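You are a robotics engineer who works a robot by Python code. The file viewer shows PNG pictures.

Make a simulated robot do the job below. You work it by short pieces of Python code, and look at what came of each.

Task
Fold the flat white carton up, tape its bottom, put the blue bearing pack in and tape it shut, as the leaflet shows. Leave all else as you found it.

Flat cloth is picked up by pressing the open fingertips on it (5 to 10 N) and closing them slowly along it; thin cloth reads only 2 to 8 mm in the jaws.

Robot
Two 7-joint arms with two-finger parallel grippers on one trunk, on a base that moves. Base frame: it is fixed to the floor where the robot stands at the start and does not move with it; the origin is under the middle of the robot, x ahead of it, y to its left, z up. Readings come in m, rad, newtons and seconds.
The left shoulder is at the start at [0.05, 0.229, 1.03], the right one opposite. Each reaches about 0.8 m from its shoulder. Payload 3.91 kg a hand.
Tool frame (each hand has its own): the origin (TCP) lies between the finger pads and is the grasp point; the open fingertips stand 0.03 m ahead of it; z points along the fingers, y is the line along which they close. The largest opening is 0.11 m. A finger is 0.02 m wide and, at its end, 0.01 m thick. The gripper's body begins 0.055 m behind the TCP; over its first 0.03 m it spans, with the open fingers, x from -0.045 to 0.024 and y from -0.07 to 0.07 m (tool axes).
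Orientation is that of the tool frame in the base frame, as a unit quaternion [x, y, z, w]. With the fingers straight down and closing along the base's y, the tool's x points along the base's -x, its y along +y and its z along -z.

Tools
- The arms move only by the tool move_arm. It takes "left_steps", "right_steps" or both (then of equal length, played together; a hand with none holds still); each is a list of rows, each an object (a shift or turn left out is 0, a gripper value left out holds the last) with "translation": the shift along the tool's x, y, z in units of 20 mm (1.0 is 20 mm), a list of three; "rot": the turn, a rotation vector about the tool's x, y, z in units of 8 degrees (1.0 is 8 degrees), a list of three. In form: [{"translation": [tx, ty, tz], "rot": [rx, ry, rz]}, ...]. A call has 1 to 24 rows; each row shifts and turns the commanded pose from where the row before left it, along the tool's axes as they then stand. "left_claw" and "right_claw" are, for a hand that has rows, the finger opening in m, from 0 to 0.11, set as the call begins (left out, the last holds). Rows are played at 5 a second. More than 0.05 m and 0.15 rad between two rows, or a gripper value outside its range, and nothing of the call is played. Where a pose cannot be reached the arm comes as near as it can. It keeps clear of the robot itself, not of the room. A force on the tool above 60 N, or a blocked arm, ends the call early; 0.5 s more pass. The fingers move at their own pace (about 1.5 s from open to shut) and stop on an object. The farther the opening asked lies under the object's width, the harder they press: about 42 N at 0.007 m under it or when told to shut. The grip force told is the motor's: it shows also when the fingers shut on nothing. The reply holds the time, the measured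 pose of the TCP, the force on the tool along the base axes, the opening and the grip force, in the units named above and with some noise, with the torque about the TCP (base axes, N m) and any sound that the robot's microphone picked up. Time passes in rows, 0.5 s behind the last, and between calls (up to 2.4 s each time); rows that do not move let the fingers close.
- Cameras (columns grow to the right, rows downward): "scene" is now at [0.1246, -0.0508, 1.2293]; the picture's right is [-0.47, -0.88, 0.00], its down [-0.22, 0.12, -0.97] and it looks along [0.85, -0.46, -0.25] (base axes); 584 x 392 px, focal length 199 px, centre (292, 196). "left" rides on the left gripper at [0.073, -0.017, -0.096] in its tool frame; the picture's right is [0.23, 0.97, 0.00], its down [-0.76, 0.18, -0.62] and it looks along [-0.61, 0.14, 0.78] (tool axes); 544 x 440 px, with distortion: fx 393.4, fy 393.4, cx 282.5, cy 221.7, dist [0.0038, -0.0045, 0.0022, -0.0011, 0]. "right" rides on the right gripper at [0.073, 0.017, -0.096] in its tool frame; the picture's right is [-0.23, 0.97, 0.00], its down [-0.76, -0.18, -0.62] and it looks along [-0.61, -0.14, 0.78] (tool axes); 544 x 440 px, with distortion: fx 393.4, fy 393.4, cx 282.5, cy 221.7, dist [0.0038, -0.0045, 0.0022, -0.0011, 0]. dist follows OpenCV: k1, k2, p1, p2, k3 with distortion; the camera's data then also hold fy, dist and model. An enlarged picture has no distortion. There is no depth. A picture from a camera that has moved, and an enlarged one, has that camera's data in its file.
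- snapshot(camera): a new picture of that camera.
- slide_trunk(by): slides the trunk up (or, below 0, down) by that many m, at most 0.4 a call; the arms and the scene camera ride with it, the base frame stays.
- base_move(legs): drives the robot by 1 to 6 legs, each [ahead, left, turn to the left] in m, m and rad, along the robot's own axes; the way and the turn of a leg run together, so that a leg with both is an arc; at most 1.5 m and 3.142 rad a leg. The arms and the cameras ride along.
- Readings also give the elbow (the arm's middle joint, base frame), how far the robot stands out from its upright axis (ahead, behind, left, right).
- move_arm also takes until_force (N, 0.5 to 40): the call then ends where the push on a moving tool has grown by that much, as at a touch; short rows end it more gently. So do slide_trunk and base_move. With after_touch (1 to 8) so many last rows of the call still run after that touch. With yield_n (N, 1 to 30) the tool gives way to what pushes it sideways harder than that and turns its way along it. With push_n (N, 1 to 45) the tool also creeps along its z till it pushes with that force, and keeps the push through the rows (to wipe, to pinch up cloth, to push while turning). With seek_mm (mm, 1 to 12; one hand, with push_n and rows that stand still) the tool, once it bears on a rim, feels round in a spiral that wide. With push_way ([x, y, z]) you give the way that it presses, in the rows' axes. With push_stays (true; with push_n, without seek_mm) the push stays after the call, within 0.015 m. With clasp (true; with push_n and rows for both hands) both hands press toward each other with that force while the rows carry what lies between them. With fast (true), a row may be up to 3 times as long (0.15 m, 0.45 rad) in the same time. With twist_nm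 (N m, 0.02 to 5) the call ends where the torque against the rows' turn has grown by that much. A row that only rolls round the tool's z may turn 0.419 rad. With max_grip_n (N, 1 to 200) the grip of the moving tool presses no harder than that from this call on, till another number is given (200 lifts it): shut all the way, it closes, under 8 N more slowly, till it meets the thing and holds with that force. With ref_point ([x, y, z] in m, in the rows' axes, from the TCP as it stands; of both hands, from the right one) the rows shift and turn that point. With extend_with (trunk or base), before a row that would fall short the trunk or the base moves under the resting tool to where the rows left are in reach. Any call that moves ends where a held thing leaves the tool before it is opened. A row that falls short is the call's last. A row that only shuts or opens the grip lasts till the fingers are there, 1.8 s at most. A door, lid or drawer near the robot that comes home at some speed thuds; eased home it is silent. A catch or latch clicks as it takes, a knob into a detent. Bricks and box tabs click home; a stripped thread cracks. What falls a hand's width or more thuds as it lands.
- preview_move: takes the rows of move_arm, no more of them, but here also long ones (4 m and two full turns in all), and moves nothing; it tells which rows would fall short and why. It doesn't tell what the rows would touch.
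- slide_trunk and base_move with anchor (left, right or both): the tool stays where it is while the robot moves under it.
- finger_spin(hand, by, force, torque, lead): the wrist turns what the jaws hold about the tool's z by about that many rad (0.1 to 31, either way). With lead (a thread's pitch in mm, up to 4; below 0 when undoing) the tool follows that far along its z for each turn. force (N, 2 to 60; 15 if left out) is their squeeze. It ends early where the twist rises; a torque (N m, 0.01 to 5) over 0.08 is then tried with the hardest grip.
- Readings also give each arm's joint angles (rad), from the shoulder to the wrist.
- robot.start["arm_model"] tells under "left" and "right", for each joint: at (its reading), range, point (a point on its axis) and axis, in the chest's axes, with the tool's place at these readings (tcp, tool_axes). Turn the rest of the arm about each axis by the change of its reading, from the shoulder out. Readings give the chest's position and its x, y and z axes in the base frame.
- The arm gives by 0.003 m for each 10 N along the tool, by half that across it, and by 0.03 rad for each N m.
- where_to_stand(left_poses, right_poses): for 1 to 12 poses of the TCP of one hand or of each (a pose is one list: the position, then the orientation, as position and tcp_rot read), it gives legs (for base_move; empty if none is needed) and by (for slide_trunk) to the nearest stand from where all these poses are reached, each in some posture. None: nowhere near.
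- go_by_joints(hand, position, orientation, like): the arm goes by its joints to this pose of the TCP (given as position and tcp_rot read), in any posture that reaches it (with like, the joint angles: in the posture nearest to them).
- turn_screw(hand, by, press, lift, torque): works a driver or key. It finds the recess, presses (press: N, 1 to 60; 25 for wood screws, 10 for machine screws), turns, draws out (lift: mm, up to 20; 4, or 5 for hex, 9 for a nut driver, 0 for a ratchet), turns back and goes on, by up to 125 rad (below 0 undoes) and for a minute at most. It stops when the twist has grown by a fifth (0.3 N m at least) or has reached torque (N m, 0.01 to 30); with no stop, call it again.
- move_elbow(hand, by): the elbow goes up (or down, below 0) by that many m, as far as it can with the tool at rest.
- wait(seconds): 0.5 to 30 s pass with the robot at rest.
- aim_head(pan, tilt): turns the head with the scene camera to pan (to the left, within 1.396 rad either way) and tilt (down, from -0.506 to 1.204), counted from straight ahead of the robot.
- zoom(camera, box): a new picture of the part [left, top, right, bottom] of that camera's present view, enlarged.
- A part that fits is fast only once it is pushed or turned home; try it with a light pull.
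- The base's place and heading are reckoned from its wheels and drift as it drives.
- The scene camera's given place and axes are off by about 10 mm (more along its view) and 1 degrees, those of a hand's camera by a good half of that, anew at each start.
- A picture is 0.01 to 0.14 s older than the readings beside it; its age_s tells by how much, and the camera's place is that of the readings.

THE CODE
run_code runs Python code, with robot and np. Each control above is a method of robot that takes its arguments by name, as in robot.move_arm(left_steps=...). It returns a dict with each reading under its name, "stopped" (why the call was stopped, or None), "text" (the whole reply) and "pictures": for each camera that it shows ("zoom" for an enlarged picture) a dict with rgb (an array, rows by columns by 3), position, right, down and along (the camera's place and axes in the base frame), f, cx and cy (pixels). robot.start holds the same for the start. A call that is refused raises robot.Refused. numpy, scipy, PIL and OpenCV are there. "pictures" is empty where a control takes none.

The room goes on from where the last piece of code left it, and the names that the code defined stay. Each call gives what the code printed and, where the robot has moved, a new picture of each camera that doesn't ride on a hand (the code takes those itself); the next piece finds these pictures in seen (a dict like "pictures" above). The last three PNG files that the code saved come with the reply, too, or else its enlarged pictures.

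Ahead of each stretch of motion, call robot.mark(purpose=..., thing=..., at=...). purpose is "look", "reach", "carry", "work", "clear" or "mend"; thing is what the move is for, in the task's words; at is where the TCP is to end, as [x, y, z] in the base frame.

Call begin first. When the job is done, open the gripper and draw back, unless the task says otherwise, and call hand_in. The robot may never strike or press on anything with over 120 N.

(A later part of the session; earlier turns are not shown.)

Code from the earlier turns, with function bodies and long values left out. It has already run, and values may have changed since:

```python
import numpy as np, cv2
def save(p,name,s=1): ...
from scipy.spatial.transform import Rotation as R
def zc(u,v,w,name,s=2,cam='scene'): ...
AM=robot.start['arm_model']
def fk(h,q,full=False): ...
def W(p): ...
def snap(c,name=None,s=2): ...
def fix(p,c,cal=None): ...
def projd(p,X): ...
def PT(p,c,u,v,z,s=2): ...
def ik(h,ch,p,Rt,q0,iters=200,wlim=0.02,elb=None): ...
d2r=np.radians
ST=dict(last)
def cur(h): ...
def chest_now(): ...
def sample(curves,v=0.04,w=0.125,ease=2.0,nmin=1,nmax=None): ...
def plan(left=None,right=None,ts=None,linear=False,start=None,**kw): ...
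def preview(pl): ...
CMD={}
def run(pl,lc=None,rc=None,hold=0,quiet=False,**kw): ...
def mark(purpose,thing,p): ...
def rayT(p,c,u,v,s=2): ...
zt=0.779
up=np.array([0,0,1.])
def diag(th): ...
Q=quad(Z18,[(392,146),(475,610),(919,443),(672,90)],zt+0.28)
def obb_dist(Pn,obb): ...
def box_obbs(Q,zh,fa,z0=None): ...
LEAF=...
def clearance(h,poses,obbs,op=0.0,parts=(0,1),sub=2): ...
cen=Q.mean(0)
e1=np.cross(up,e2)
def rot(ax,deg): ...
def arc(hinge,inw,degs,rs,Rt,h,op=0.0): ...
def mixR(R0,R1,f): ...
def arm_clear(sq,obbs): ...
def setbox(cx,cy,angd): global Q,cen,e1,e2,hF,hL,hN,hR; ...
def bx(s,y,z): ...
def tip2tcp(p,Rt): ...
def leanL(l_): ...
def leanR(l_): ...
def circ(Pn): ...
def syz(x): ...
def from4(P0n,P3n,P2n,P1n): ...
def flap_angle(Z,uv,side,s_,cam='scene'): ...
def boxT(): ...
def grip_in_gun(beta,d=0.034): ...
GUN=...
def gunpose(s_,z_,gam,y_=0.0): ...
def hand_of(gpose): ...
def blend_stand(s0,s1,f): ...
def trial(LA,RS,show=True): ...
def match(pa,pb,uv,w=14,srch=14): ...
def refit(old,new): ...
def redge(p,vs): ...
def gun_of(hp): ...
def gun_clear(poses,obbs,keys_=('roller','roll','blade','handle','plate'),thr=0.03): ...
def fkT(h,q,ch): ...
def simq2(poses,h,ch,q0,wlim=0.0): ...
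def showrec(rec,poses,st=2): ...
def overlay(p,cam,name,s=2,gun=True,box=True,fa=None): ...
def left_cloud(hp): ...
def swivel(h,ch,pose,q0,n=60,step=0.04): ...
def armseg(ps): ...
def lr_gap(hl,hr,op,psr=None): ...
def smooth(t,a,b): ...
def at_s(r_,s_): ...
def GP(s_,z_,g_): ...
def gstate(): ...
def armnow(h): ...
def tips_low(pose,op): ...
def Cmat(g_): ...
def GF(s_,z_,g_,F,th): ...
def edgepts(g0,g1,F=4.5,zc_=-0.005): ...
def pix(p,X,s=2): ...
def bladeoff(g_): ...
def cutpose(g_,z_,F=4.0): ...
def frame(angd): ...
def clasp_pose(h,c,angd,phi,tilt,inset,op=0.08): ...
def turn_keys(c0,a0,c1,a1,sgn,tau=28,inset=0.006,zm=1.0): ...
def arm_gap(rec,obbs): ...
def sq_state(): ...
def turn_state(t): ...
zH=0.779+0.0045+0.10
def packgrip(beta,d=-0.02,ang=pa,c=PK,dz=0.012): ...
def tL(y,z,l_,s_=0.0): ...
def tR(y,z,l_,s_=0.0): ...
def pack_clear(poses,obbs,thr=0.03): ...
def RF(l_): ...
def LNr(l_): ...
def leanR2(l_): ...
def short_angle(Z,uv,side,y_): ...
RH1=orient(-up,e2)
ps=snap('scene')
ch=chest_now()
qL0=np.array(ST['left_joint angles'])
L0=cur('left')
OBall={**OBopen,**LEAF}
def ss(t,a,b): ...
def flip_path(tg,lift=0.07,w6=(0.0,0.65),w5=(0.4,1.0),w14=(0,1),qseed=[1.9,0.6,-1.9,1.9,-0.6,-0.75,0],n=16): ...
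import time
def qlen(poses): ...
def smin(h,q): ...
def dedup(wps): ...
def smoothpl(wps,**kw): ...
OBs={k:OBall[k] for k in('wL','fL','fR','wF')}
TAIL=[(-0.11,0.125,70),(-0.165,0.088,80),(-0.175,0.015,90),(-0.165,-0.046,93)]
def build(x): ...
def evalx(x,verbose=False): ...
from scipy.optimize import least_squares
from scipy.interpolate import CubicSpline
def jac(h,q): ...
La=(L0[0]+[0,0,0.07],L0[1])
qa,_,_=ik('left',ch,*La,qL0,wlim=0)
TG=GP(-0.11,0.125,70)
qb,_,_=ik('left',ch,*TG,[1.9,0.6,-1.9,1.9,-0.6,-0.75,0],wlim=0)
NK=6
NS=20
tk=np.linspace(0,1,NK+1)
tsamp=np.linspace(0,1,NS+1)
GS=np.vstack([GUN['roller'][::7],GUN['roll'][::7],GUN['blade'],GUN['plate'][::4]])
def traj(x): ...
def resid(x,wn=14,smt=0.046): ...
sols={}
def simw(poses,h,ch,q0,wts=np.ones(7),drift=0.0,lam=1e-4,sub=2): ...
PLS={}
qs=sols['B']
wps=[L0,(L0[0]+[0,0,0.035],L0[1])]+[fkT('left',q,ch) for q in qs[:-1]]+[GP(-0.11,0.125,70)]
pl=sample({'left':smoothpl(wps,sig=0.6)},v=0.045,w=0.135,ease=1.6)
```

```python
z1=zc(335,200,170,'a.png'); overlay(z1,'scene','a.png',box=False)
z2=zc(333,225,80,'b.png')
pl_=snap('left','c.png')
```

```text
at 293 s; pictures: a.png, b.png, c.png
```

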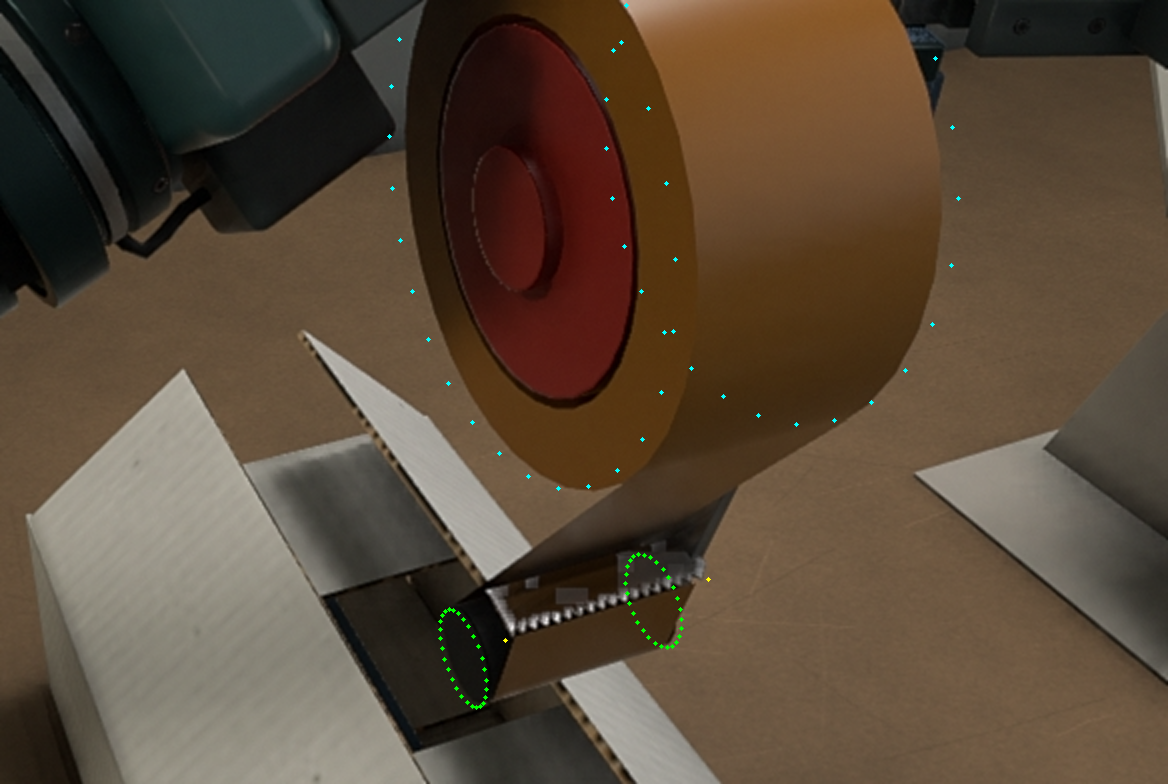

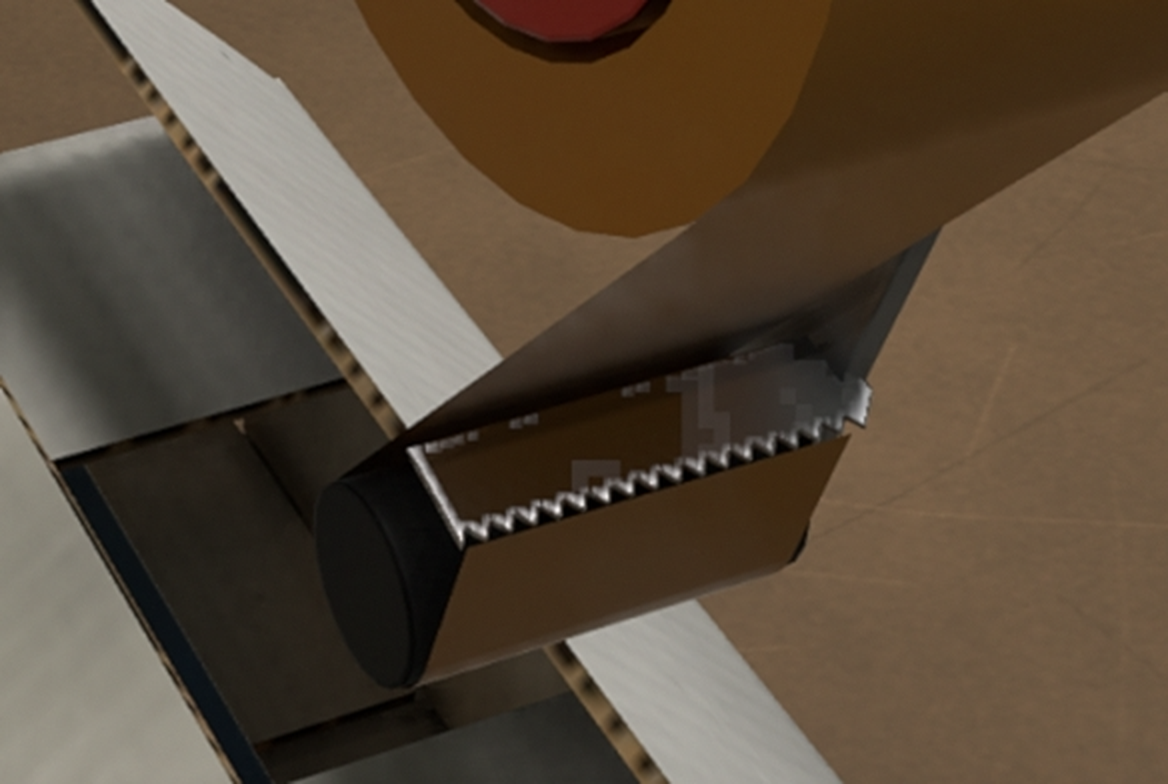

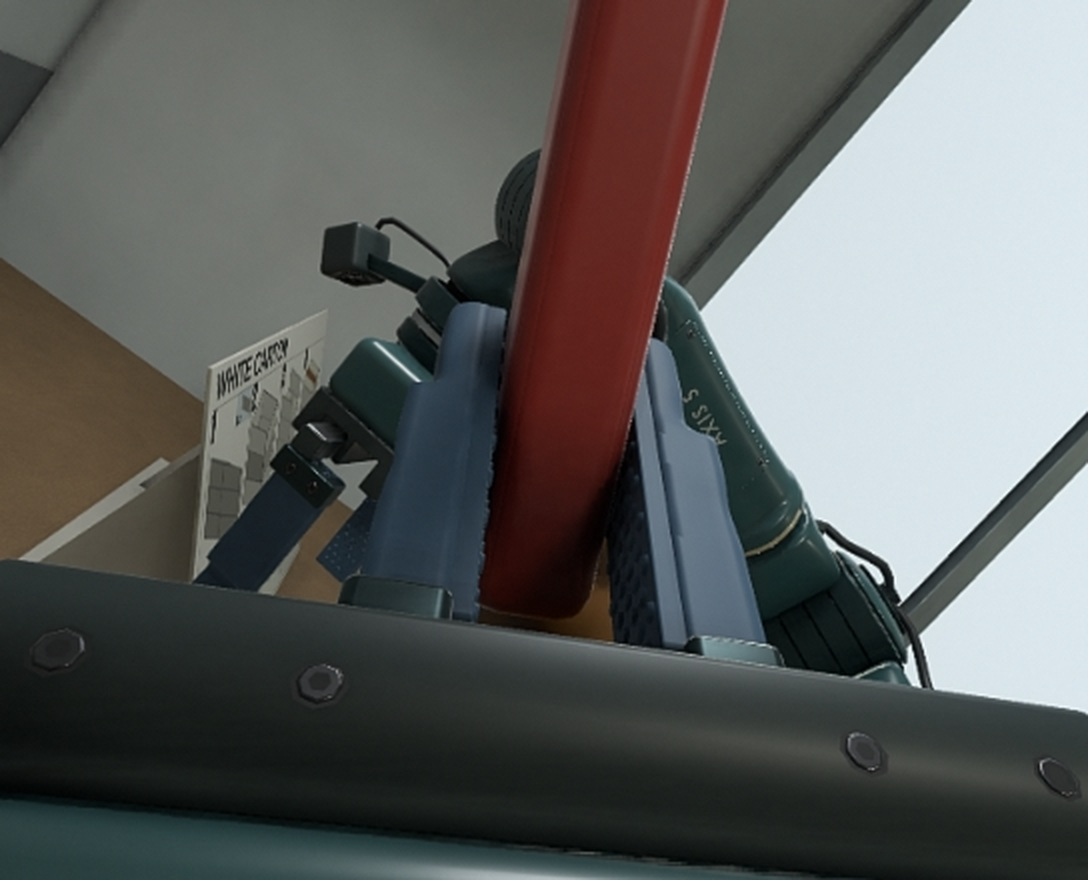

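```python
gp=np.array([0.0024,0.1945,0.0068])
def flapang(p,cam,uv,s_,side):
    best=None
    for th in np.arange(0,90,0.5):
        X=bx(s_,side*(0.09-0.089*np.cos(d2r(th))),0.089*np.sin(d2r(th))+0.002); u=(projd(fix(p,cam),W(X))+0.5)*2-0.5; d=np.linalg.norm(u-uv)
        if best is None or d<best[0]: best=(d,th,u)
    return best
print(flapang(z1,'scene',np.array([184,370]),0.128,-1),flapang(z1,'scene',np.array([303,331]),0.128,1))
ch=chest_now(); qL=np.array(ST['left_joint angles']); qR=np.array(ST['right_joint angles']); print(ch[0])
Lw=[cur('left')]+[GP(*k) for k in [(-0.165,0.088,80),(-0.178,0.015,90),(-0.162,-0.048,93)]]
Rw=[cur('right'),(bx(0.05,0.10,0.155),mixR(cur('right')[1],RH1,0.6)),(bx(0.085,0.0,0.135),RH1),tip2tcp(bx(0.085,0,0.072),RH1)]
pl=sample({'left':smoothpl(Lw,sig=0.6),'right':smoothpl(Rw,sig=0.6)},v=0.035,w=0.11); print(len(pl['left']))
recL=simq2(pl['left'],'left',ch,qL,0.0); recR=simq2(pl['right'],'right',ch,qR,0.0)
showrec(recL,pl['left']); showrec(recR,pl['right'],4)
OBopen=box_obbs(Q,zH,{'L':40,'R':40,'N':90,'F':90}); OBall={**OBopen,**LEAF}
print(gun_clear(pl['left'],OBall),clearance('left',pl['left'],OBall,0.022),clearance('right',pl['right'],OBall,0.088),{k:v for k,v in arm_gap(recL,OBall).items() if v<0.06})
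print([lr_gap(a,b,0.088,r[2]) for a,b,r in zip(pl['left'],pl['right'],recR)])
preview(pl)
```

```text
(np.float64(5.835061760706027), np.float64(40.5), array([187.9752, 365.7285])) (np.float64(1.6062885687447173), np.float64(45.0), array([301.4436, 330.6026]))
[ 0.1366 -0.2484  1.0975]
12
   [ 1.65  0.64 -1.55  2.22 -0.5  -0.69 -0.54] 0.0 elb [-0.12  0.19  1.12] tcp [0.34 0.13 1.2 ] roller [0.35 0.07 1.01]
   [ 1.66  0.6  -1.58  2.28 -0.5  -0.78 -0.61] 0.0 elb [-0.11  0.19  1.12] tcp [0.34 0.1  1.19] roller [0.35 0.05 1.01]
   [ 1.65  0.52 -1.64  2.37 -0.56 -0.93 -0.74] 0.0 elb [-0.08  0.19  1.12] tcp [0.34 0.05 1.17] roller [0.35 0.02 0.98]
   [ 1.59  0.43 -1.74  2.41 -0.69 -1.04 -0.86] 0.0 elb [-0.05  0.19  1.1 ] tcp [0.34 0.01 1.14] roller [ 0.35 -0.    0.95]
   [ 1.5   0.39 -1.86  2.4  -0.88 -1.08 -0.92] 0.0 elb [-0.04  0.19  1.07] tcp [ 0.34 -0.    1.1 ] roller [ 0.35 -0.    0.9 ]
   [ 1.39  0.39 -1.98  2.31 -1.12 -1.07 -0.87] 0.0 elb [-0.05  0.19  1.04] tcp [ 0.34 -0.    1.04] roller [0.35 0.01 0.85]
   [ 1.38  0.39 -1.99  2.29 -1.15 -1.07 -0.86] 0.0 elb [-0.05  0.19  1.03] tcp [ 0.34 -0.    1.03] roller [0.35 0.01 0.84]
   [ 1.88  0.76 -1.56  1.43 -1.37  1.83  0.67] 0.0 elb [ 0.64 -0.15  1.17] tcp [0.56 0.13 1.06] roller [ 0.47 -0.02  1.14]
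   [ 1.84  0.5  -1.56  1.26 -1.38  1.77  0.62] 0.0 elb [ 0.59 -0.08  1.17] tcp [0.49 0.2  1.05] roller [0.42 0.03 1.12]
   [ 1.8   0.16 -1.56  1.04 -1.39  1.72  0.58] 0.0 elb [ 0.51 -0.02  1.17] tcp [0.38 0.25 1.03] roller [0.33 0.08 1.1 ]
   [ 1.74  0.09 -1.59  1.03 -1.43  1.65  0.56] 0.0 elb [ 0.49 -0.    1.15] tcp [0.35 0.26 0.99] roller [0.31 0.08 1.06]
{('roller', 'wN'): (0.018, 11), ('plate', 'wN'): (0.018, 11), ('plate', 'fN'): (0.023, 11), ('plate', 'fR'): (0.029, 11)} {'fL': (0.011, 11.0)} {'fL': (0.009, 11.0), 'fR': (0.009, 11.0)} {}
[(0.117, 0.158), (0.112, 0.154), (0.099, 0.143), (0.097, 0.128), (0.108, 0.117), (0.128, 0.094), (0.15, 0.078), (0.154, 0.07), (0.159, 0.071), (0.161, 0.063), (0.159, 0.064), (0.158, 0.065)]
preview: every row is in reach
at 293 s; pictures: scene
```

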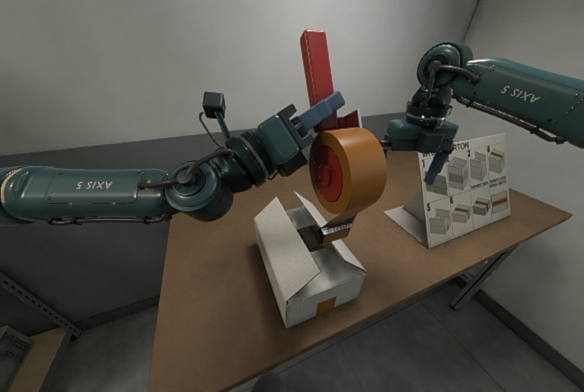

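```python
Rw=[cur('right'),(bx(0.05,0.10,0.15),mixR(cur('right')[1],RH1,0.6)),(bx(0.085,0.0,0.135),RH1),tip2tcp(bx(0.085,0,0.061),RH1)]
pl=sample({'left':smoothpl(Lw,sig=0.6),'right':smoothpl(Rw,sig=0.5)},v=0.035,w=0.11)
OBopen=box_obbs(Q,zH,{'L':46,'R':45,'N':90,'F':90}); OBall={**OBopen,**LEAF}
print(clearance('right',pl['right'],OBall,0.08),[syz(p[0]).round(3).tolist() for p in pl['right'][-5:]])
mark('carry','tape gun',pl['left'][-1][0])
o=run(pl,rc=0.08); gstate()
pr=snap('right'); overlay(pr,'right','a.png'); z1=zc(322,270,150,'b.png'); overlay(z1,'scene','b.png')
```

```text
{'fL': (0.007, 11.0), 'fR': (0.006, 11.0)} [[0.068, 0.052, 0.145], [0.079, 0.02, 0.141], [0.085, 0.002, 0.124], [0.085, 0.0, 0.099], [0.085, 0.0, 0.091]]
t 296.1 stopped: None
left [ 0.3385 -0.0025  1.033 ] z [0.908 0.04  0.417] y [-0.008 -0.994  0.113] F [-0.8  0.8 -4.9] M [ 0.14  0.06 -0.01] open 0.0218 42.4
   q [1.37, 0.396, -2.0, 2.29, -1.162, -1.066, -0.859] elbow [-0.05   0.186  1.033]
right [0.3465 0.2576 0.9733] z [ 0.004 -0.001 -1.   ] y [ 1.    -0.01   0.004] F [ 0.9 -0.4 -0.1] M [0.03 0.04 0.  ] open 0.0798 0.1
   q [1.707, 0.098, -1.59, 1.04, -1.454, 1.635, 0.579] elbow [ 0.491 -0.006  1.142]
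   | left joints allow a turn about the tool's z of: [2.618, -6.283]
   | right joints allow a turn about the tool's z of: [2.443, -3.491]
   | stops so far: 2, the hardest at 66 N
   left off target [-1.1 -1.8 -1.1] mm [-0.2  0.3 -0.3] deg
   right off target [-0.8 -1.3 -1.2] mm [-0.  -0.2 -0.3] deg
roller s,y,z [-0.1647 -0.0022 -0.0492] gam 92.8 F s,y,z [ 0.8 -0.8 -0.8] open 0.0218 | right [ 0.0837 -0.0008  0.0898] [-0.4  0.9 -0.1]
at 296 s; pictures: scene, a.png, b.png
```

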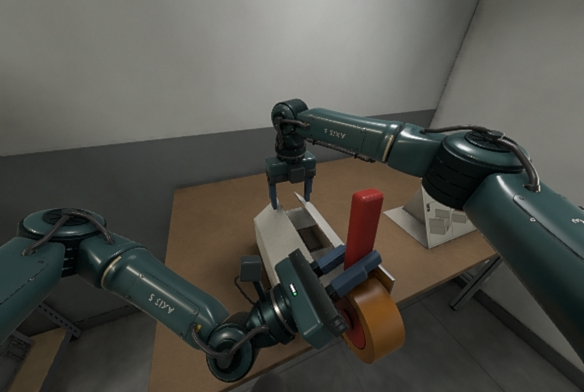

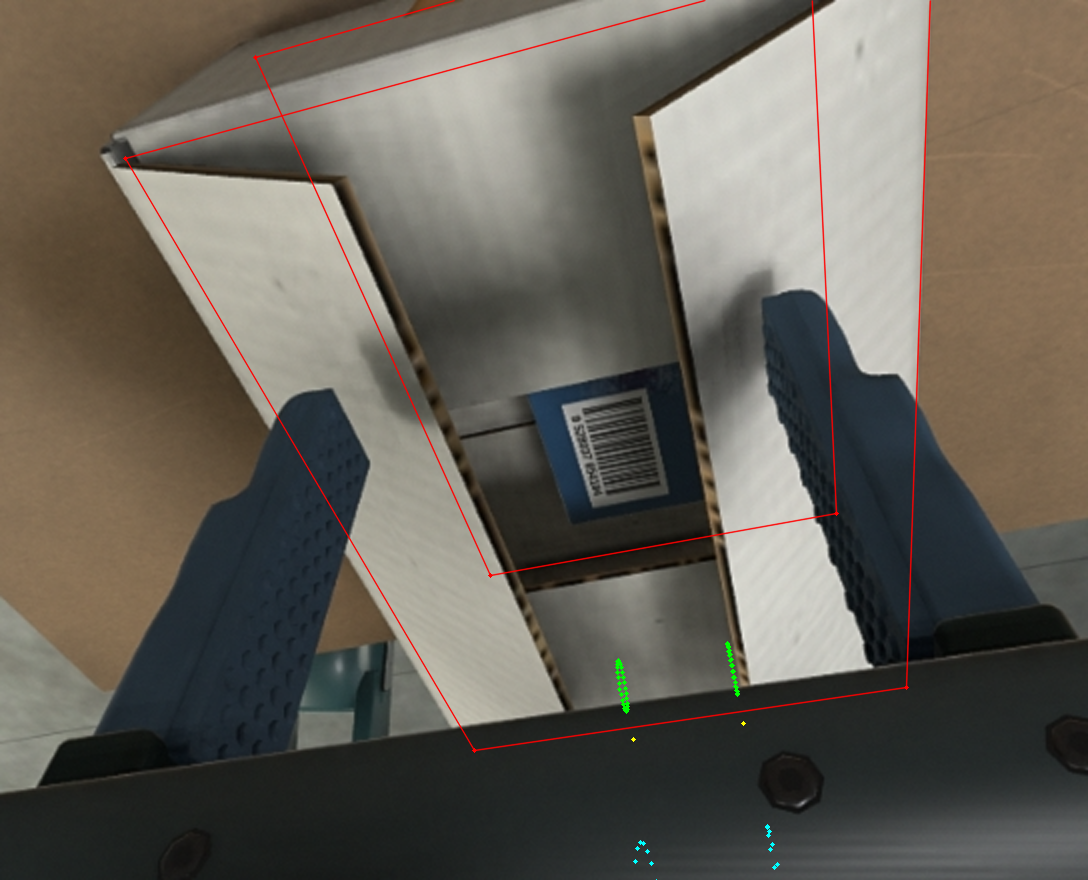

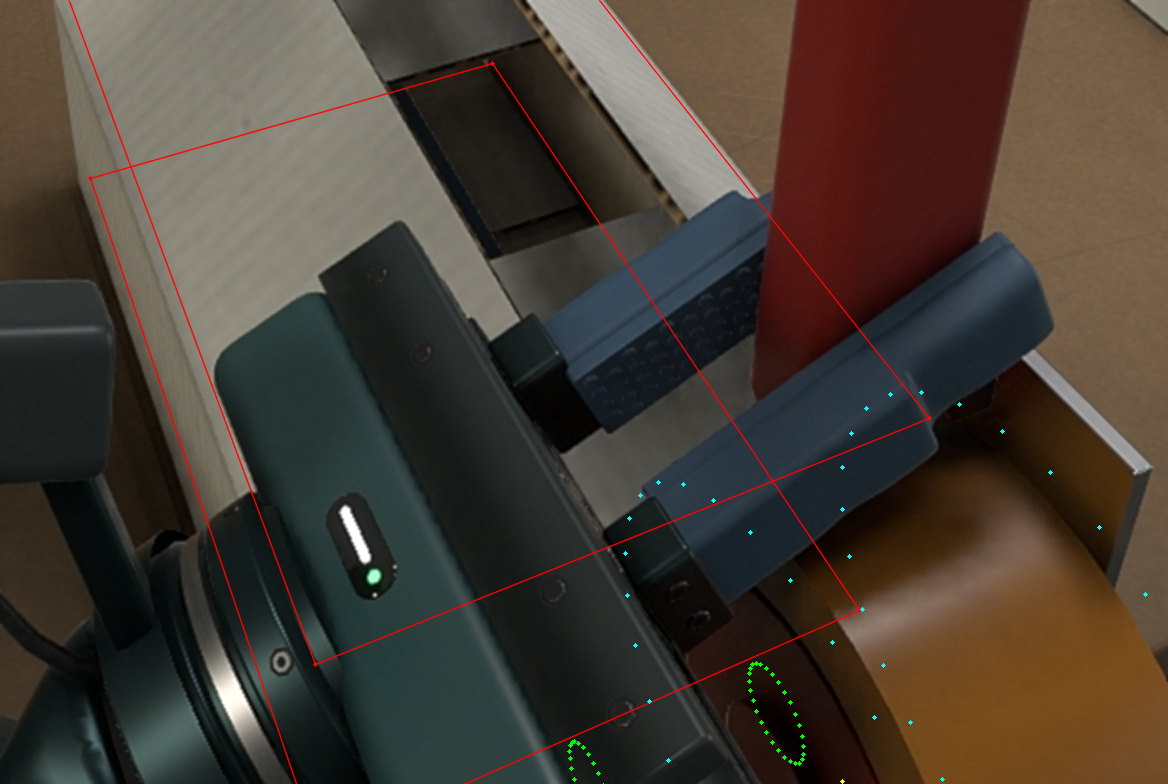

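```python
save(pr,'a.png',2)
for nm,uv,z in [('Rfar',(101,152),zH+0.001),('Rmid',(270,432),zH+0.001),('Rnear',(452,727),zH+0.001),('Lfar',(930,5),zH+0.001),('Lmid',(919,340),zH+0.001),('Lnear',(908,620),zH+0.001),('farcorner',(113,135),zH-0.002),('faredge',(470,38),zH-0.002),('bottom corner',(245,45),zt+0.003)]:
    print(nm,syz(PT(pr,'right',*uv,z)).round(4))
print(flapang(pr,'right',np.array([333,184]),0.128,1),flapang(pr,'right',np.array([650,118]),0.128,-1))
```

```text
Rfar [ 0.1327 -0.0938  0.001 ]
Rmid [ 0.0494 -0.0941  0.001 ]
Rnear [-0.1096 -0.0928  0.001 ]
Lfar [0.118  0.0897 0.001 ]
Lmid [0.0351 0.0899 0.001 ]
Lnear [-0.0859  0.0896  0.001 ]
farcorner [ 0.135  -0.0907 -0.002 ]
faredge [ 0.1344 -0.0051 -0.002 ]
bottom corner [ 0.1339 -0.0921 -0.1015]
(np.float64(201.39005077127698), np.float64(10.0), array([507.6193,  83.6702])) (np.float64(161.4127172099016), np.float64(1.0), array([495.6615,  70.7381]))
at 296 s; pictures: a.png
```

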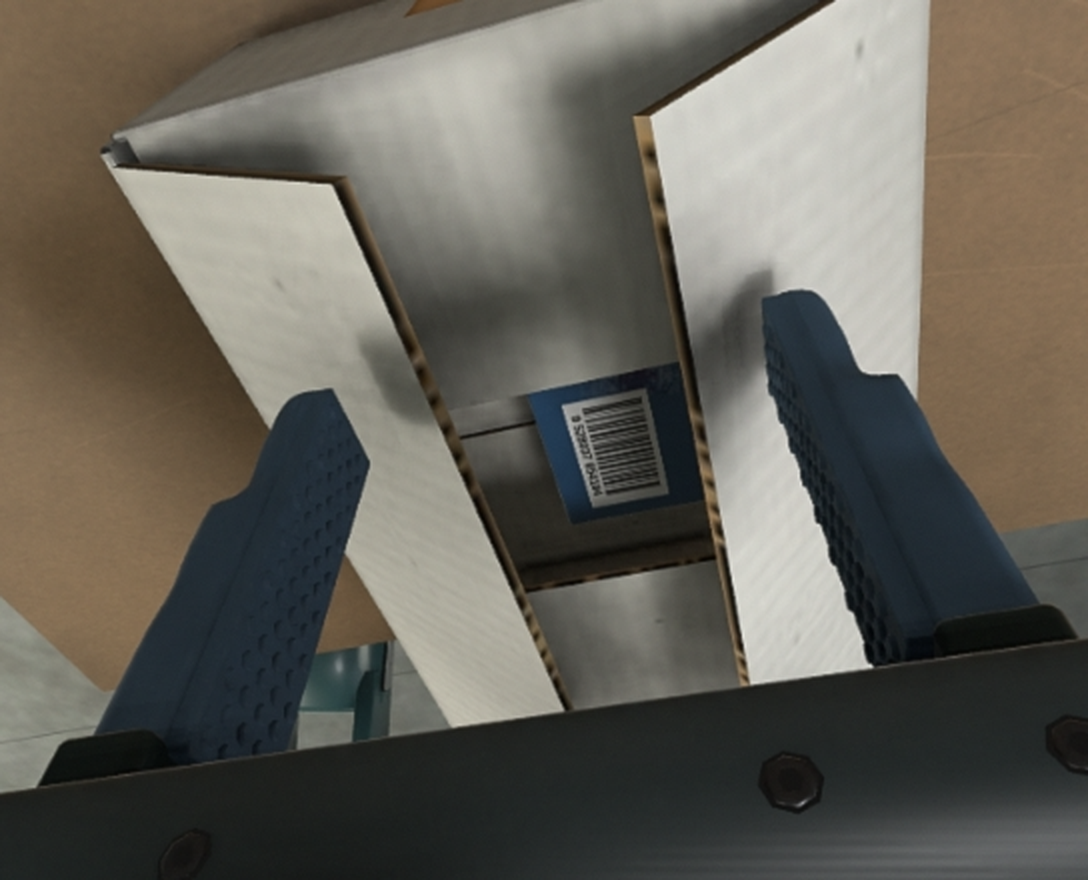

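```python
setbox(0.3450,0.1739,-0.15)
y0=syz(cur('right')[0])[1]
P_=[cur('right')]+[tip2tcp(bx(0.085,0.0,z),RH1) for z in(0.043,0.025,0.011,0.002,-0.003,-0.005)]
mark('work','top long flaps',P_[-1][0])
o=run({'right':P_},rc=0.04,hold=2); gstate()
pr=snap('right'); overlay(pr,'right','a.png',gun=False); z1=zc(310,240,150,'b.png'); overlay(z1,'scene','b.png',gun=False)
```

```text
t 297.8 stopped: None
right [0.3454 0.2599 0.9153] z [-0.005  0.005 -1.   ] y [ 1.     0.    -0.005] F [-2.1 -1.8  9.3] M [-0.09  0.    0.  ] open 0.0388 0.0
   q [1.611, 0.101, -1.63, 1.056, -1.506, 1.536, 0.576] elbow [ 0.493 -0.004  1.112]
   | left_mean force: [-0.38, -0.26, -4.2]
   | right_mean force: [-2.21, 0.15, 9.2]
   | right joints allow a turn about the tool's z of: [2.443, -3.491]
   | stops so far: 2, the hardest at 66 N
   right off target [0.2 1.  6.8] mm [0.3 0.3 0.2] deg
roller s,y,z [-0.1648 -0.0006 -0.0485] gam 92.7 F s,y,z [-0.5  0.1 -0. ] open 0.0218 | right [0.086  0.0002 0.0318] [-2.  -1.   9.2]
at 298 s; pictures: scene, a.png, b.png
```

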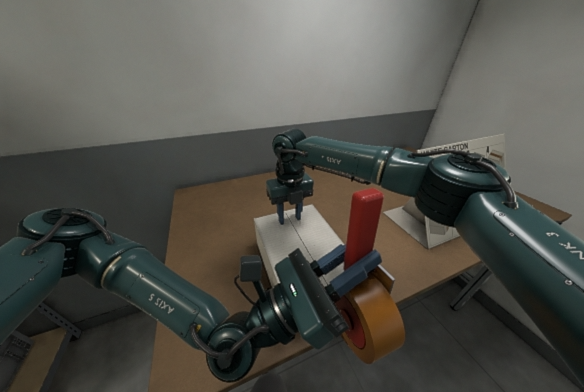

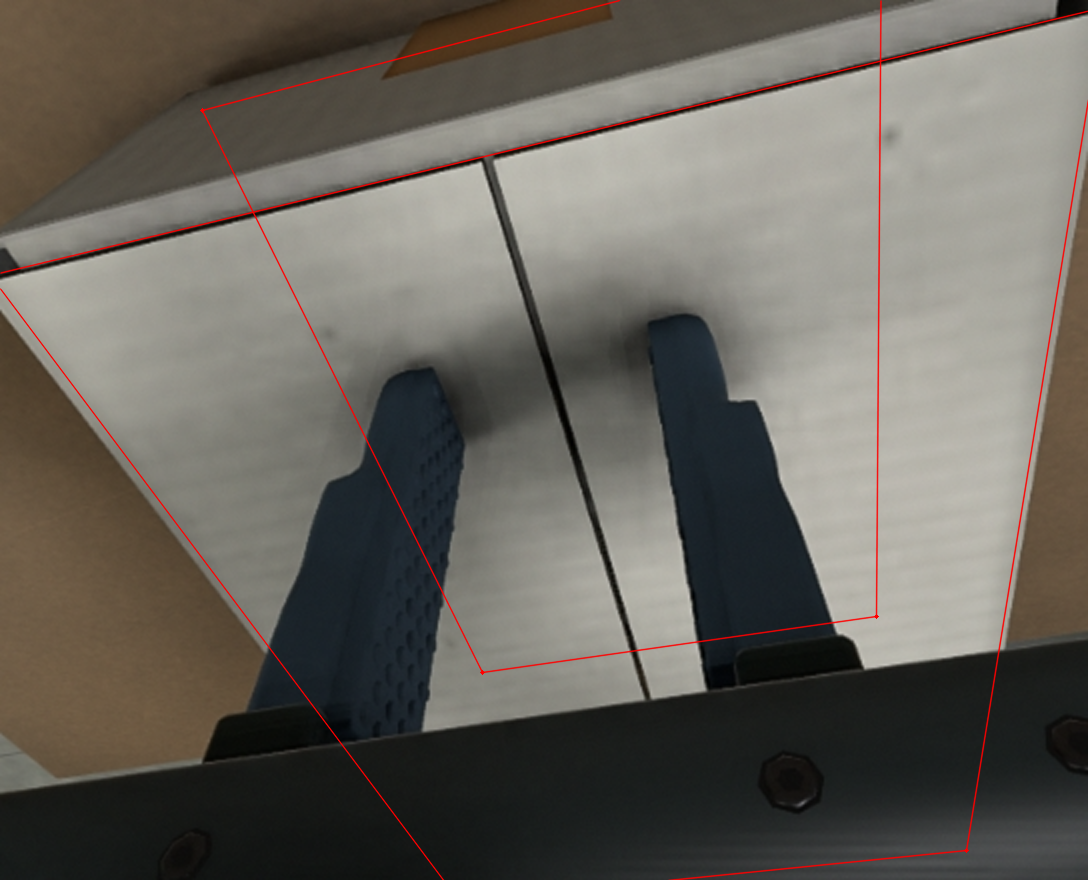

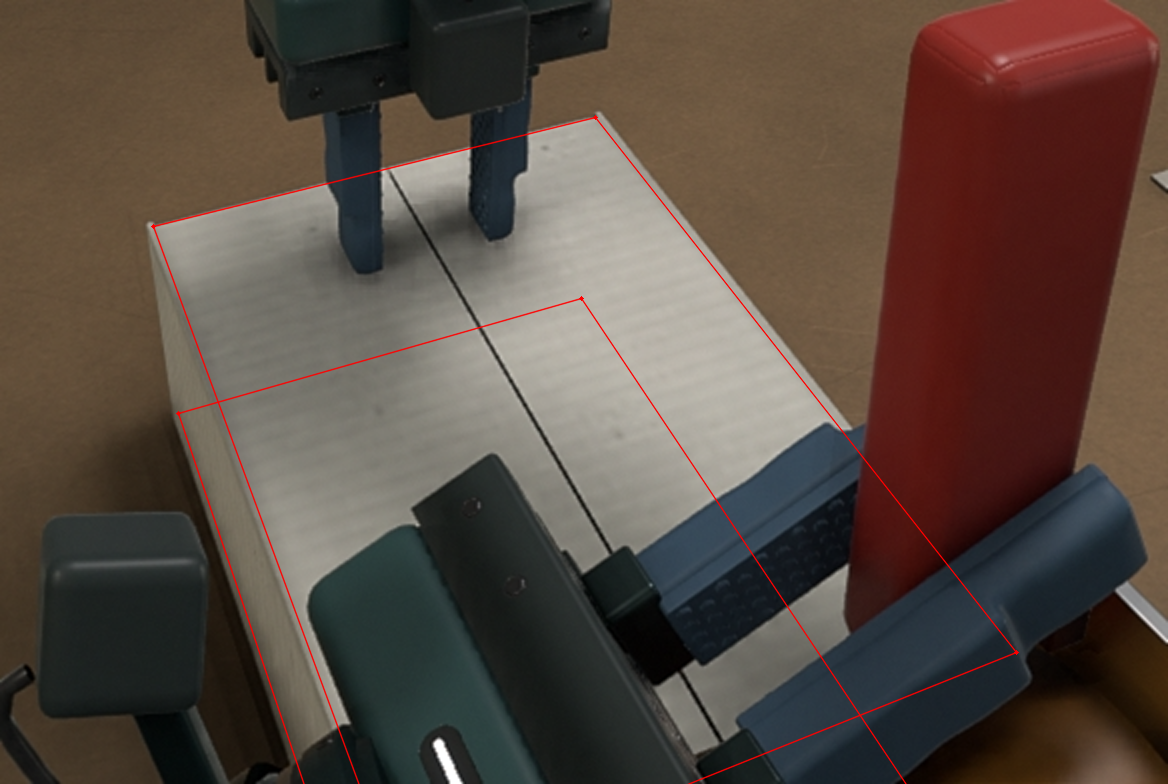

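```python
def tri(r1,r2):
    (o1,d1),(o2,d2)=r1,r2; t=np.linalg.lstsq(np.column_stack([d1,-d2]),o2-o1,rcond=None)[0]; a,b=o1+t[0]*d1,o2+t[1]*d2; return (a+b)/2,np.linalg.norm(a-b)
for nm,a,b in[('seam far',(488,158),(389,171)),('spot L',(328,333),(313,230)),('spot R',(890,134),(545,147))]:
    X,e=tri(rayT(pr,'right',*a),rayT(z1,'scene',*b)); print(nm,syz(X).round(4),round(e,4))
for z in(0.002,0.0045):
    print(z,[syz(PT(pr,'right',u,v,zH+z)).round(4).tolist() for u,v in[(488,158),(565,420),(648,698)]],[syz(PT(z1,'scene',u,v,zH+z)).round(4).tolist() for u,v in[(389,171),(610,552),(720,740)]])
print('far wall top edge',[syz(PT(pr,'right',u,v,zH-0.002)).round(4).tolist() for u,v in[(20,229),(480,112),(900,8)]])
print('tape top far wall',[ (lambda o_,d_: syz(o_+d_*((0.1345-(o_-cen)@e1)/(d_@e1))).round(4).tolist())(*rayT(pr,'right',u,v)) for u,v in[(383,78),(612,18)]])
z2=zc(300,222,60,'b.png'); zr=zc(245,110,200,'a.png',cam='right')
```

```text
seam far [ 0.1289  0.0005 -0.0005] 0.0022
spot L [ 0.1059 -0.037   0.0007] 0.0014
spot R [0.1187 0.0619 0.0005] 0.0019
0.002 [[0.13, -0.0001, 0.002], [0.0782, -0.0002, 0.002], [-0.0164, 0.0001, 0.002]] [[0.1256, 0.0005, 0.002], [-0.061, 0.0004, 0.002], [-0.1236, 0.0006, 0.002]]
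0.0045 [[0.1308, 0.0004, 0.0045], [0.08, 0.0003, 0.0045], [-0.0126, 0.0005, 0.0045]] [[0.1227, -0.0005, 0.0045], [-0.0626, -0.0006, 0.0045], [-0.1249, -0.0004, 0.0045]]
far wall top edge [[0.1356, -0.0812, -0.002], [0.1359, 0.0001, -0.002], [0.1358, 0.0628, -0.002]]
tape top far wall [[0.1345, -0.0267, -0.0545], [0.1345, 0.0229, -0.0547]]
at 298 s; pictures: b.png, a.png
```

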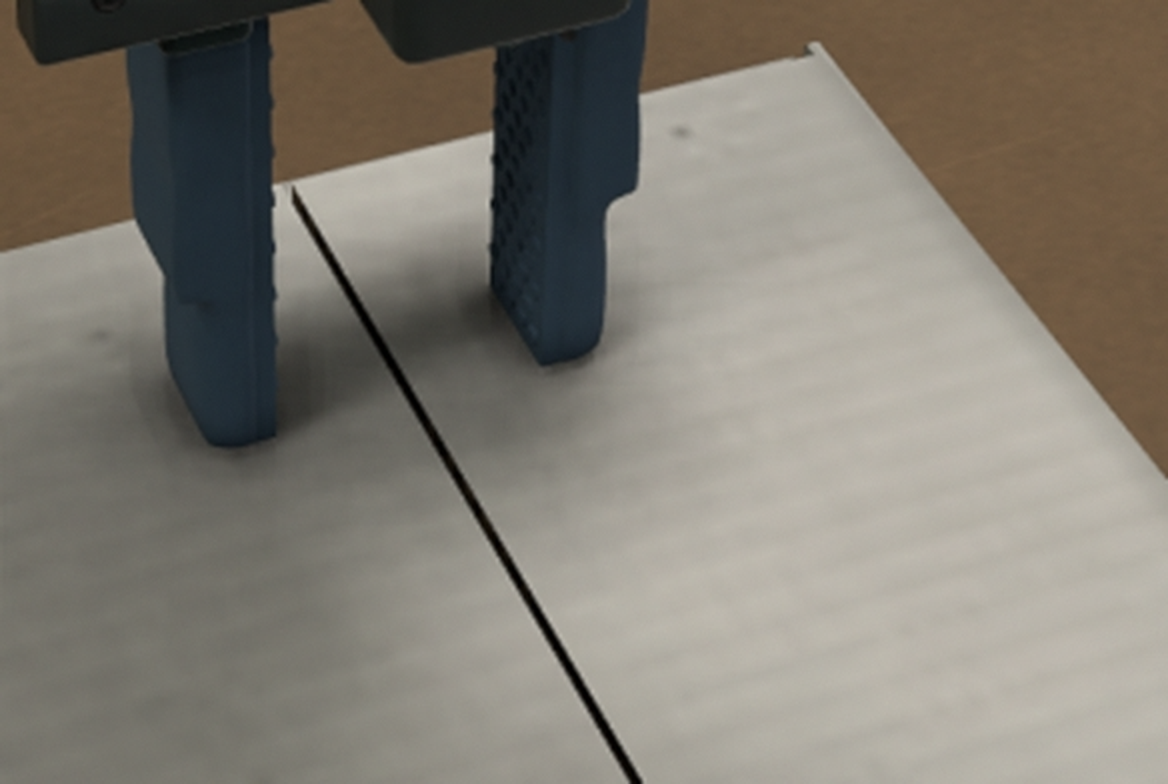

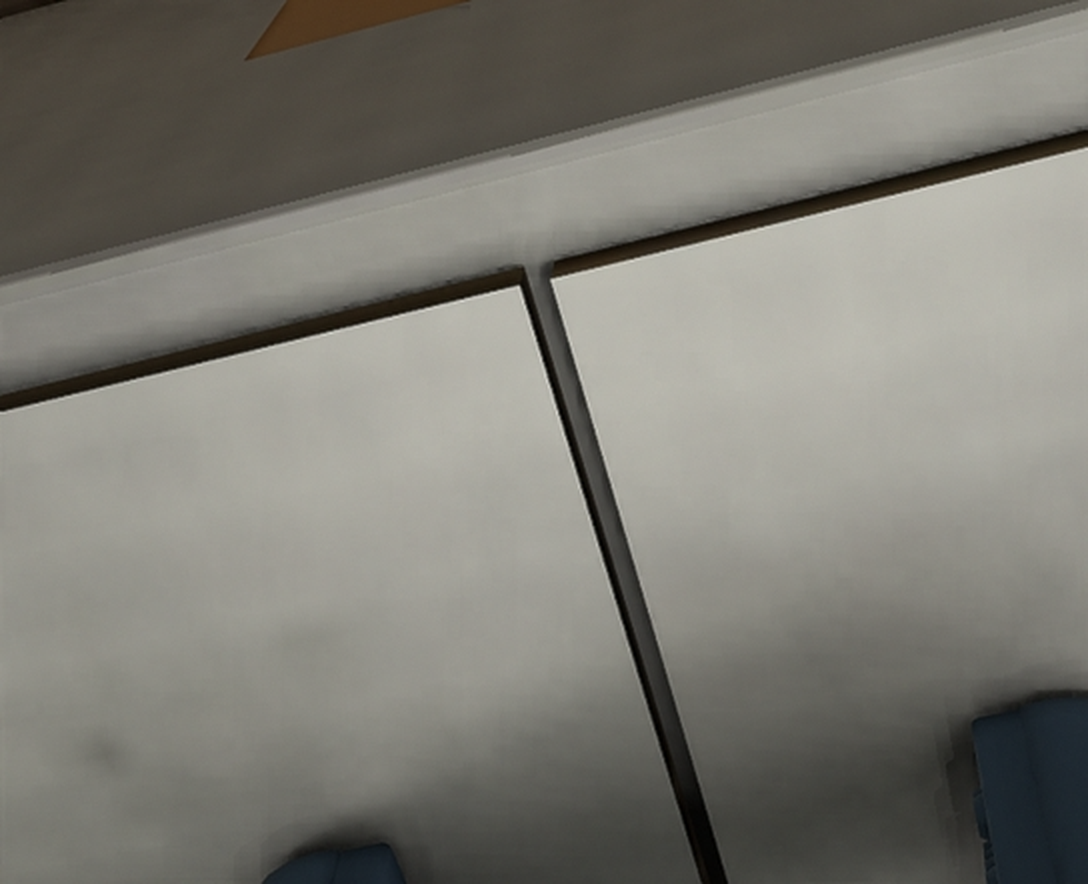

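```python
zTop=zH+0.0025; setbox(0.3452,0.1739,-0.15)
zl=zc(470,195,110,'a.png')
ch=chest_now(); qL=np.array(ST['left_joint angles']); qR=np.array(ST['right_joint angles'])
path=[cur('left'),GP(-0.137,-0.048,93),GP(-0.137,-0.01,93),GP(-0.135,0.004,93),GP(-0.125,0.011,92),GP(-0.09,0.0085,91)]
P2=[GF(-0.06,.012,89,8,0),GF(-0.01,.012,76,7.5,0),GF(0.05,.012,60,6.5,0),GF(0.112,.012,45,5.5,0),GP(0.128,0.012,44),GP(0.146,0.001,42),GF(0.146,-0.016,41,3.5,90),cutpose(40,-0.057,4.5),cutpose(66,-0.06)]
pl=plan(left=path[1:]+P2,linear=True); rec=simq2(pl['left'],'left',ch,qL,0.0); showrec(rec,pl['left']); preview(pl)
print([syz(gun_of(p)[0]).round(4).tolist() for p in P2])
print('cmd right',syz(CMD['right'][0]),'cmd left',syz(gun_of(CMD['left'])[0]))
```

```text
[ 1.37  0.4  -2.    2.29 -1.16 -1.07 -0.86] 0.0 elb [-0.05  0.18  1.03] tcp [ 0.34 -0.    1.03] roller [0.34 0.01 0.84]
   [ 1.42  0.46 -1.98  2.27 -1.17 -1.01 -0.77] 0.0 elb [-0.07  0.19  1.05] tcp [0.34 0.02 1.04] roller [0.34 0.04 0.85]
   [ 1.54  0.54 -1.89  2.26 -1.07 -0.9  -0.65] 0.0 elb [-0.09  0.19  1.08] tcp [0.34 0.06 1.09] roller [0.34 0.07 0.9 ]
   [ 1.54  0.63 -1.85  2.09 -1.22 -0.78 -0.31] 0.0 elb [-0.12  0.19  1.09] tcp [0.34 0.14 1.09] roller [0.35 0.13 0.89]
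   [ 1.53  0.66 -1.81  1.9  -1.33 -0.69  0.06] 0.0 elb [-0.12  0.18  1.08] tcp [0.34 0.22 1.08] roller [0.35 0.17 0.89]
   [ 1.52  0.63 -1.81  1.66 -1.46 -0.63  0.47] 0.0 elb [-0.12  0.18  1.08] tcp [0.34 0.29 1.07] roller [0.35 0.21 0.89]
   [ 1.53  0.55 -1.86  1.38 -1.63 -0.61  0.92] 0.0 elb [-0.09  0.19  1.08] tcp [0.34 0.37 1.05] roller [0.35 0.26 0.89]
   [ 1.55  0.41 -1.98  0.99 -1.8  -0.65  1.44] 0.0 elb [-0.05  0.19  1.09] tcp [0.34 0.44 1.03] roller [0.35 0.3  0.9 ]
   [ 1.43  0.27 -2.06  0.69 -1.86 -0.77  1.66] 0.0 elb [-0.01  0.18  1.05] tcp [0.34 0.46 0.97] roller [0.35 0.32 0.84]
   [ 1.43  0.35 -1.99  0.87 -1.84 -0.8   1.34] 0.0 elb [-0.03  0.19  1.05] tcp [0.34 0.43 0.98] roller [0.35 0.31 0.83]
   [ 1.45  0.42 -1.95  1.03 -1.85 -0.83  1.07] 0.0 elb [-0.05  0.19  1.06] tcp [0.34 0.4  1.  ] roller [0.35 0.32 0.83]
   [ 1.45  0.42 -1.94  1.05 -1.85 -0.83  1.03] 0.0 elb [-0.05  0.19  1.06] tcp [0.34 0.4  1.  ] roller [0.35 0.32 0.83]
preview: left hand would fall short: row 7, 8, 9, 10, 11, 12, 13, 14, 15, 16 (row 7: the arm would meet the other arm; short by 0.04 m and 0.087 rad; another posture of the arm reaches the last pose; with extend_with the robot looks for a place from which the rows are in reach)
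[[-0.0598, -0.0, 0.0109], [-0.0076, -0.0, 0.0105], [0.0538, 0.0, 0.0094], [0.1157, 0.0, 0.0083], [0.128, 0.0, 0.0145], [0.146, 0.0, 0.0035], [0.1424, 0.0, -0.0112], [0.142, 0.0, -0.0515], [0.1434, 0.0, -0.0555]]
cmd right [ 0.085  -0.0002  0.025 ] cmd left [-0.162   0.0017 -0.0435]
at 298 s; pictures: scene, a.png
```

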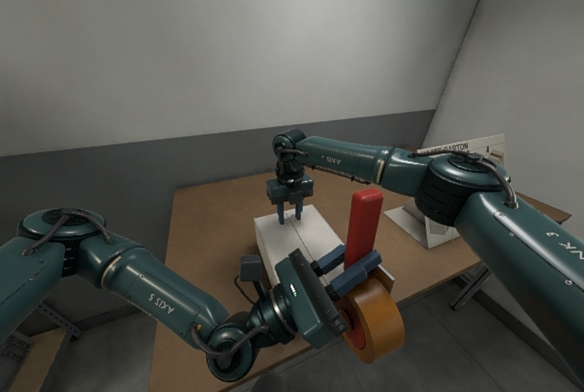

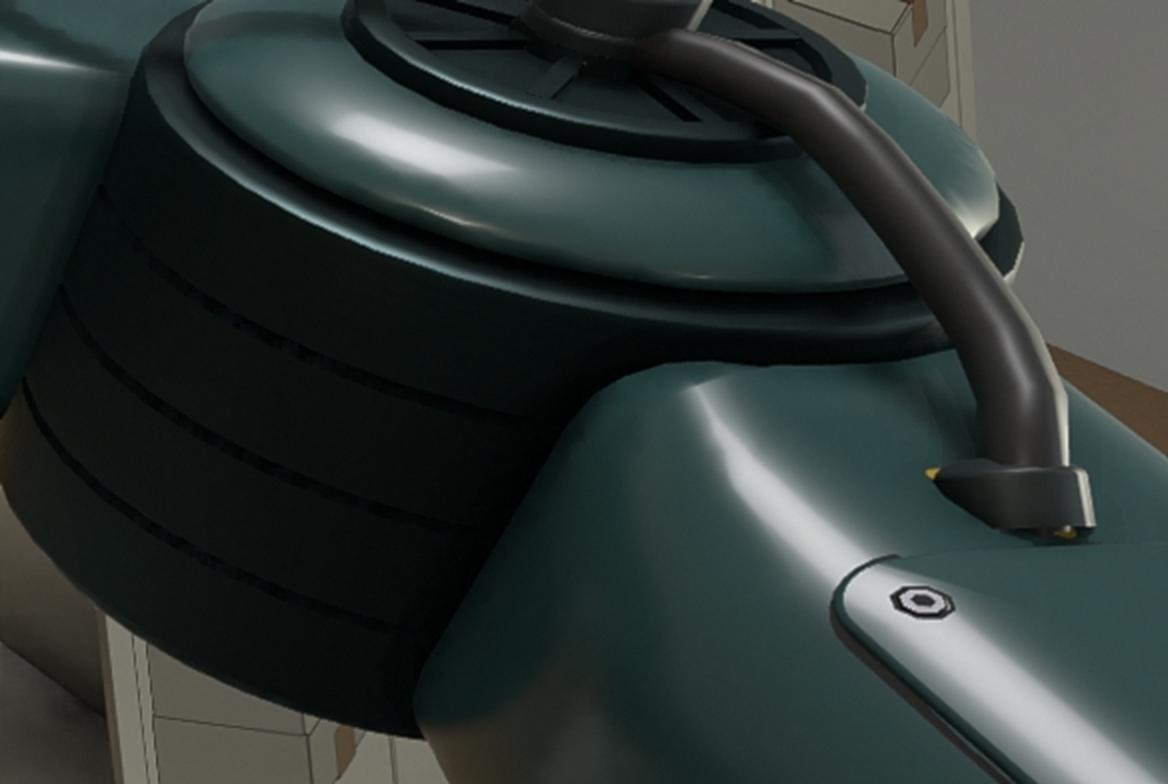

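```python
print('gap at s=-0.09',lr_gap(GP(-0.09,0.0085,91),cur('right'),0.04,armnow('right')))
Ls=cur('left'); Lp=[Ls]+[GP(s_,-0.048,93) for s_ in(-0.157,-0.147,-0.141,-0.137)]
r0=CMD['right']; Rp=[r0]+[(r0[0]-up*d+e1*0.0,r0[1]) for d in(0.002,0.004,0.005,0.005)]
mark('work','tape on the top seam',Lp[-1][0])
o=run({'left':Lp,'right':Rp},hold=2); gstate()
```

```text
gap at s=-0.09 (0.085, 0.023)
t 299.1 stopped: None
left [0.3385 0.022  1.0326] z [0.904 0.052 0.424] y [-0.002 -0.992  0.126] F [-0.5 -3.8 -4. ] M [-0.56  0.07 -0.01] open 0.0218 41.9
   q [1.401, 0.442, -1.993, 2.25, -1.192, -1.031, -0.75] elbow [-0.058  0.187  1.041]
right [0.3453 0.2598 0.9148] z [-0.001  0.006 -1.   ] y [ 1.     0.    -0.001] F [-0.4 -0.5 16.9] M [-0.08 -0.13 -0.04] open 0.0388 0.0
   q [1.614, 0.099, -1.628, 1.054, -1.506, 1.539, 0.576] elbow [ 0.493 -0.003  1.111]
   | left_mean force: [-3.26, -0.99, -4.03]
   | right_mean force: [-0.3, 0.65, 16.5]
   | left joints allow a turn about the tool's z of: [2.618, -6.283]
   | right joints allow a turn about the tool's z of: [2.443, -3.491]
   | stops so far: 2, the hardest at 66 N
   left off target [ 0.5 -2.4  0.5] mm [-1.  -0.2  0. ] deg
   right off target [ 0.   0.9 11.3] mm [0.4 0.  0.2] deg
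roller s,y,z [-0.1426  0.0011 -0.0477] gam 92.0 F s,y,z [-3.4 -0.3  0.1] open 0.0218 | right [ 0.0859 -0.0002  0.0313] [-0.  -0.7 16.5]
at 299 s; pictures: scene
```

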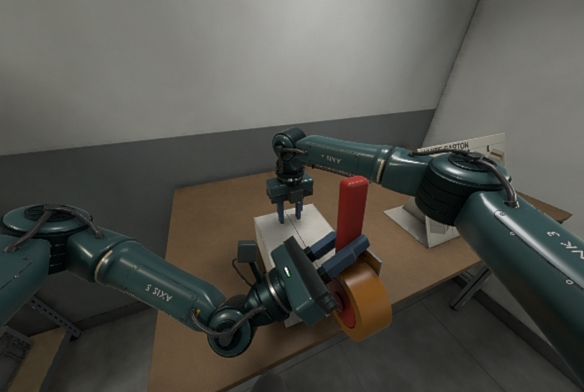

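```python
keys=[(-0.1365,-0.043,93),(-0.1365,-0.033,93),(-0.1365,-0.021,93),(-0.1365,-0.009,93),(-0.136,0.0005,93),(-0.1325,0.0078,93),(-0.126,0.0115,92.5),(-0.118,0.0105,92),(-0.108,0.009,91.5),(-0.097,0.008,91),(-0.090,0.0075,91)]
Lp=[CMD['left']]+[GP(*k) for k in keys]
mark('work','tape on the top seam',Lp[-1][0])
o=run({'left':Lp},hold=2); gstate()
z1=zc(322,280,150,'b.png'); pr=snap('right','a.png')
```

```text
t 301.8 stopped: None
left [0.3405 0.0777 1.0902] z [0.905 0.055 0.422] y [-0.003 -0.991  0.136] F [-0.1  0.  -0.8] M [ 0.05  0.02 -0.03] open 0.0218 42.0
   q [1.55, 0.555, -1.892, 2.22, -1.11, -0.88, -0.585] elbow [-0.095  0.193  1.087]
   | left_mean force: [-0.03, -0.39, -0.66]
   | right_mean force: [-0.14, 0.2, 16.73]
   | left joints allow a turn about the tool's z of: [2.793, -6.283]
   | heard: rip, rip
   | stops so far: 2, the hardest at 66 N
   left off target [ 2.4 -0.4  2.3] mm [ 0.5 -0.1 -0.1] deg
roller s,y,z [-0.0888  0.0027  0.0098] gam 91.5 F s,y,z [-0.2  0.3  3.5] open 0.0218 | right [ 0.0859 -0.0002  0.0313] [-0.1 -0.2 16.7]
at 302 s; pictures: scene, b.png, a.png
```

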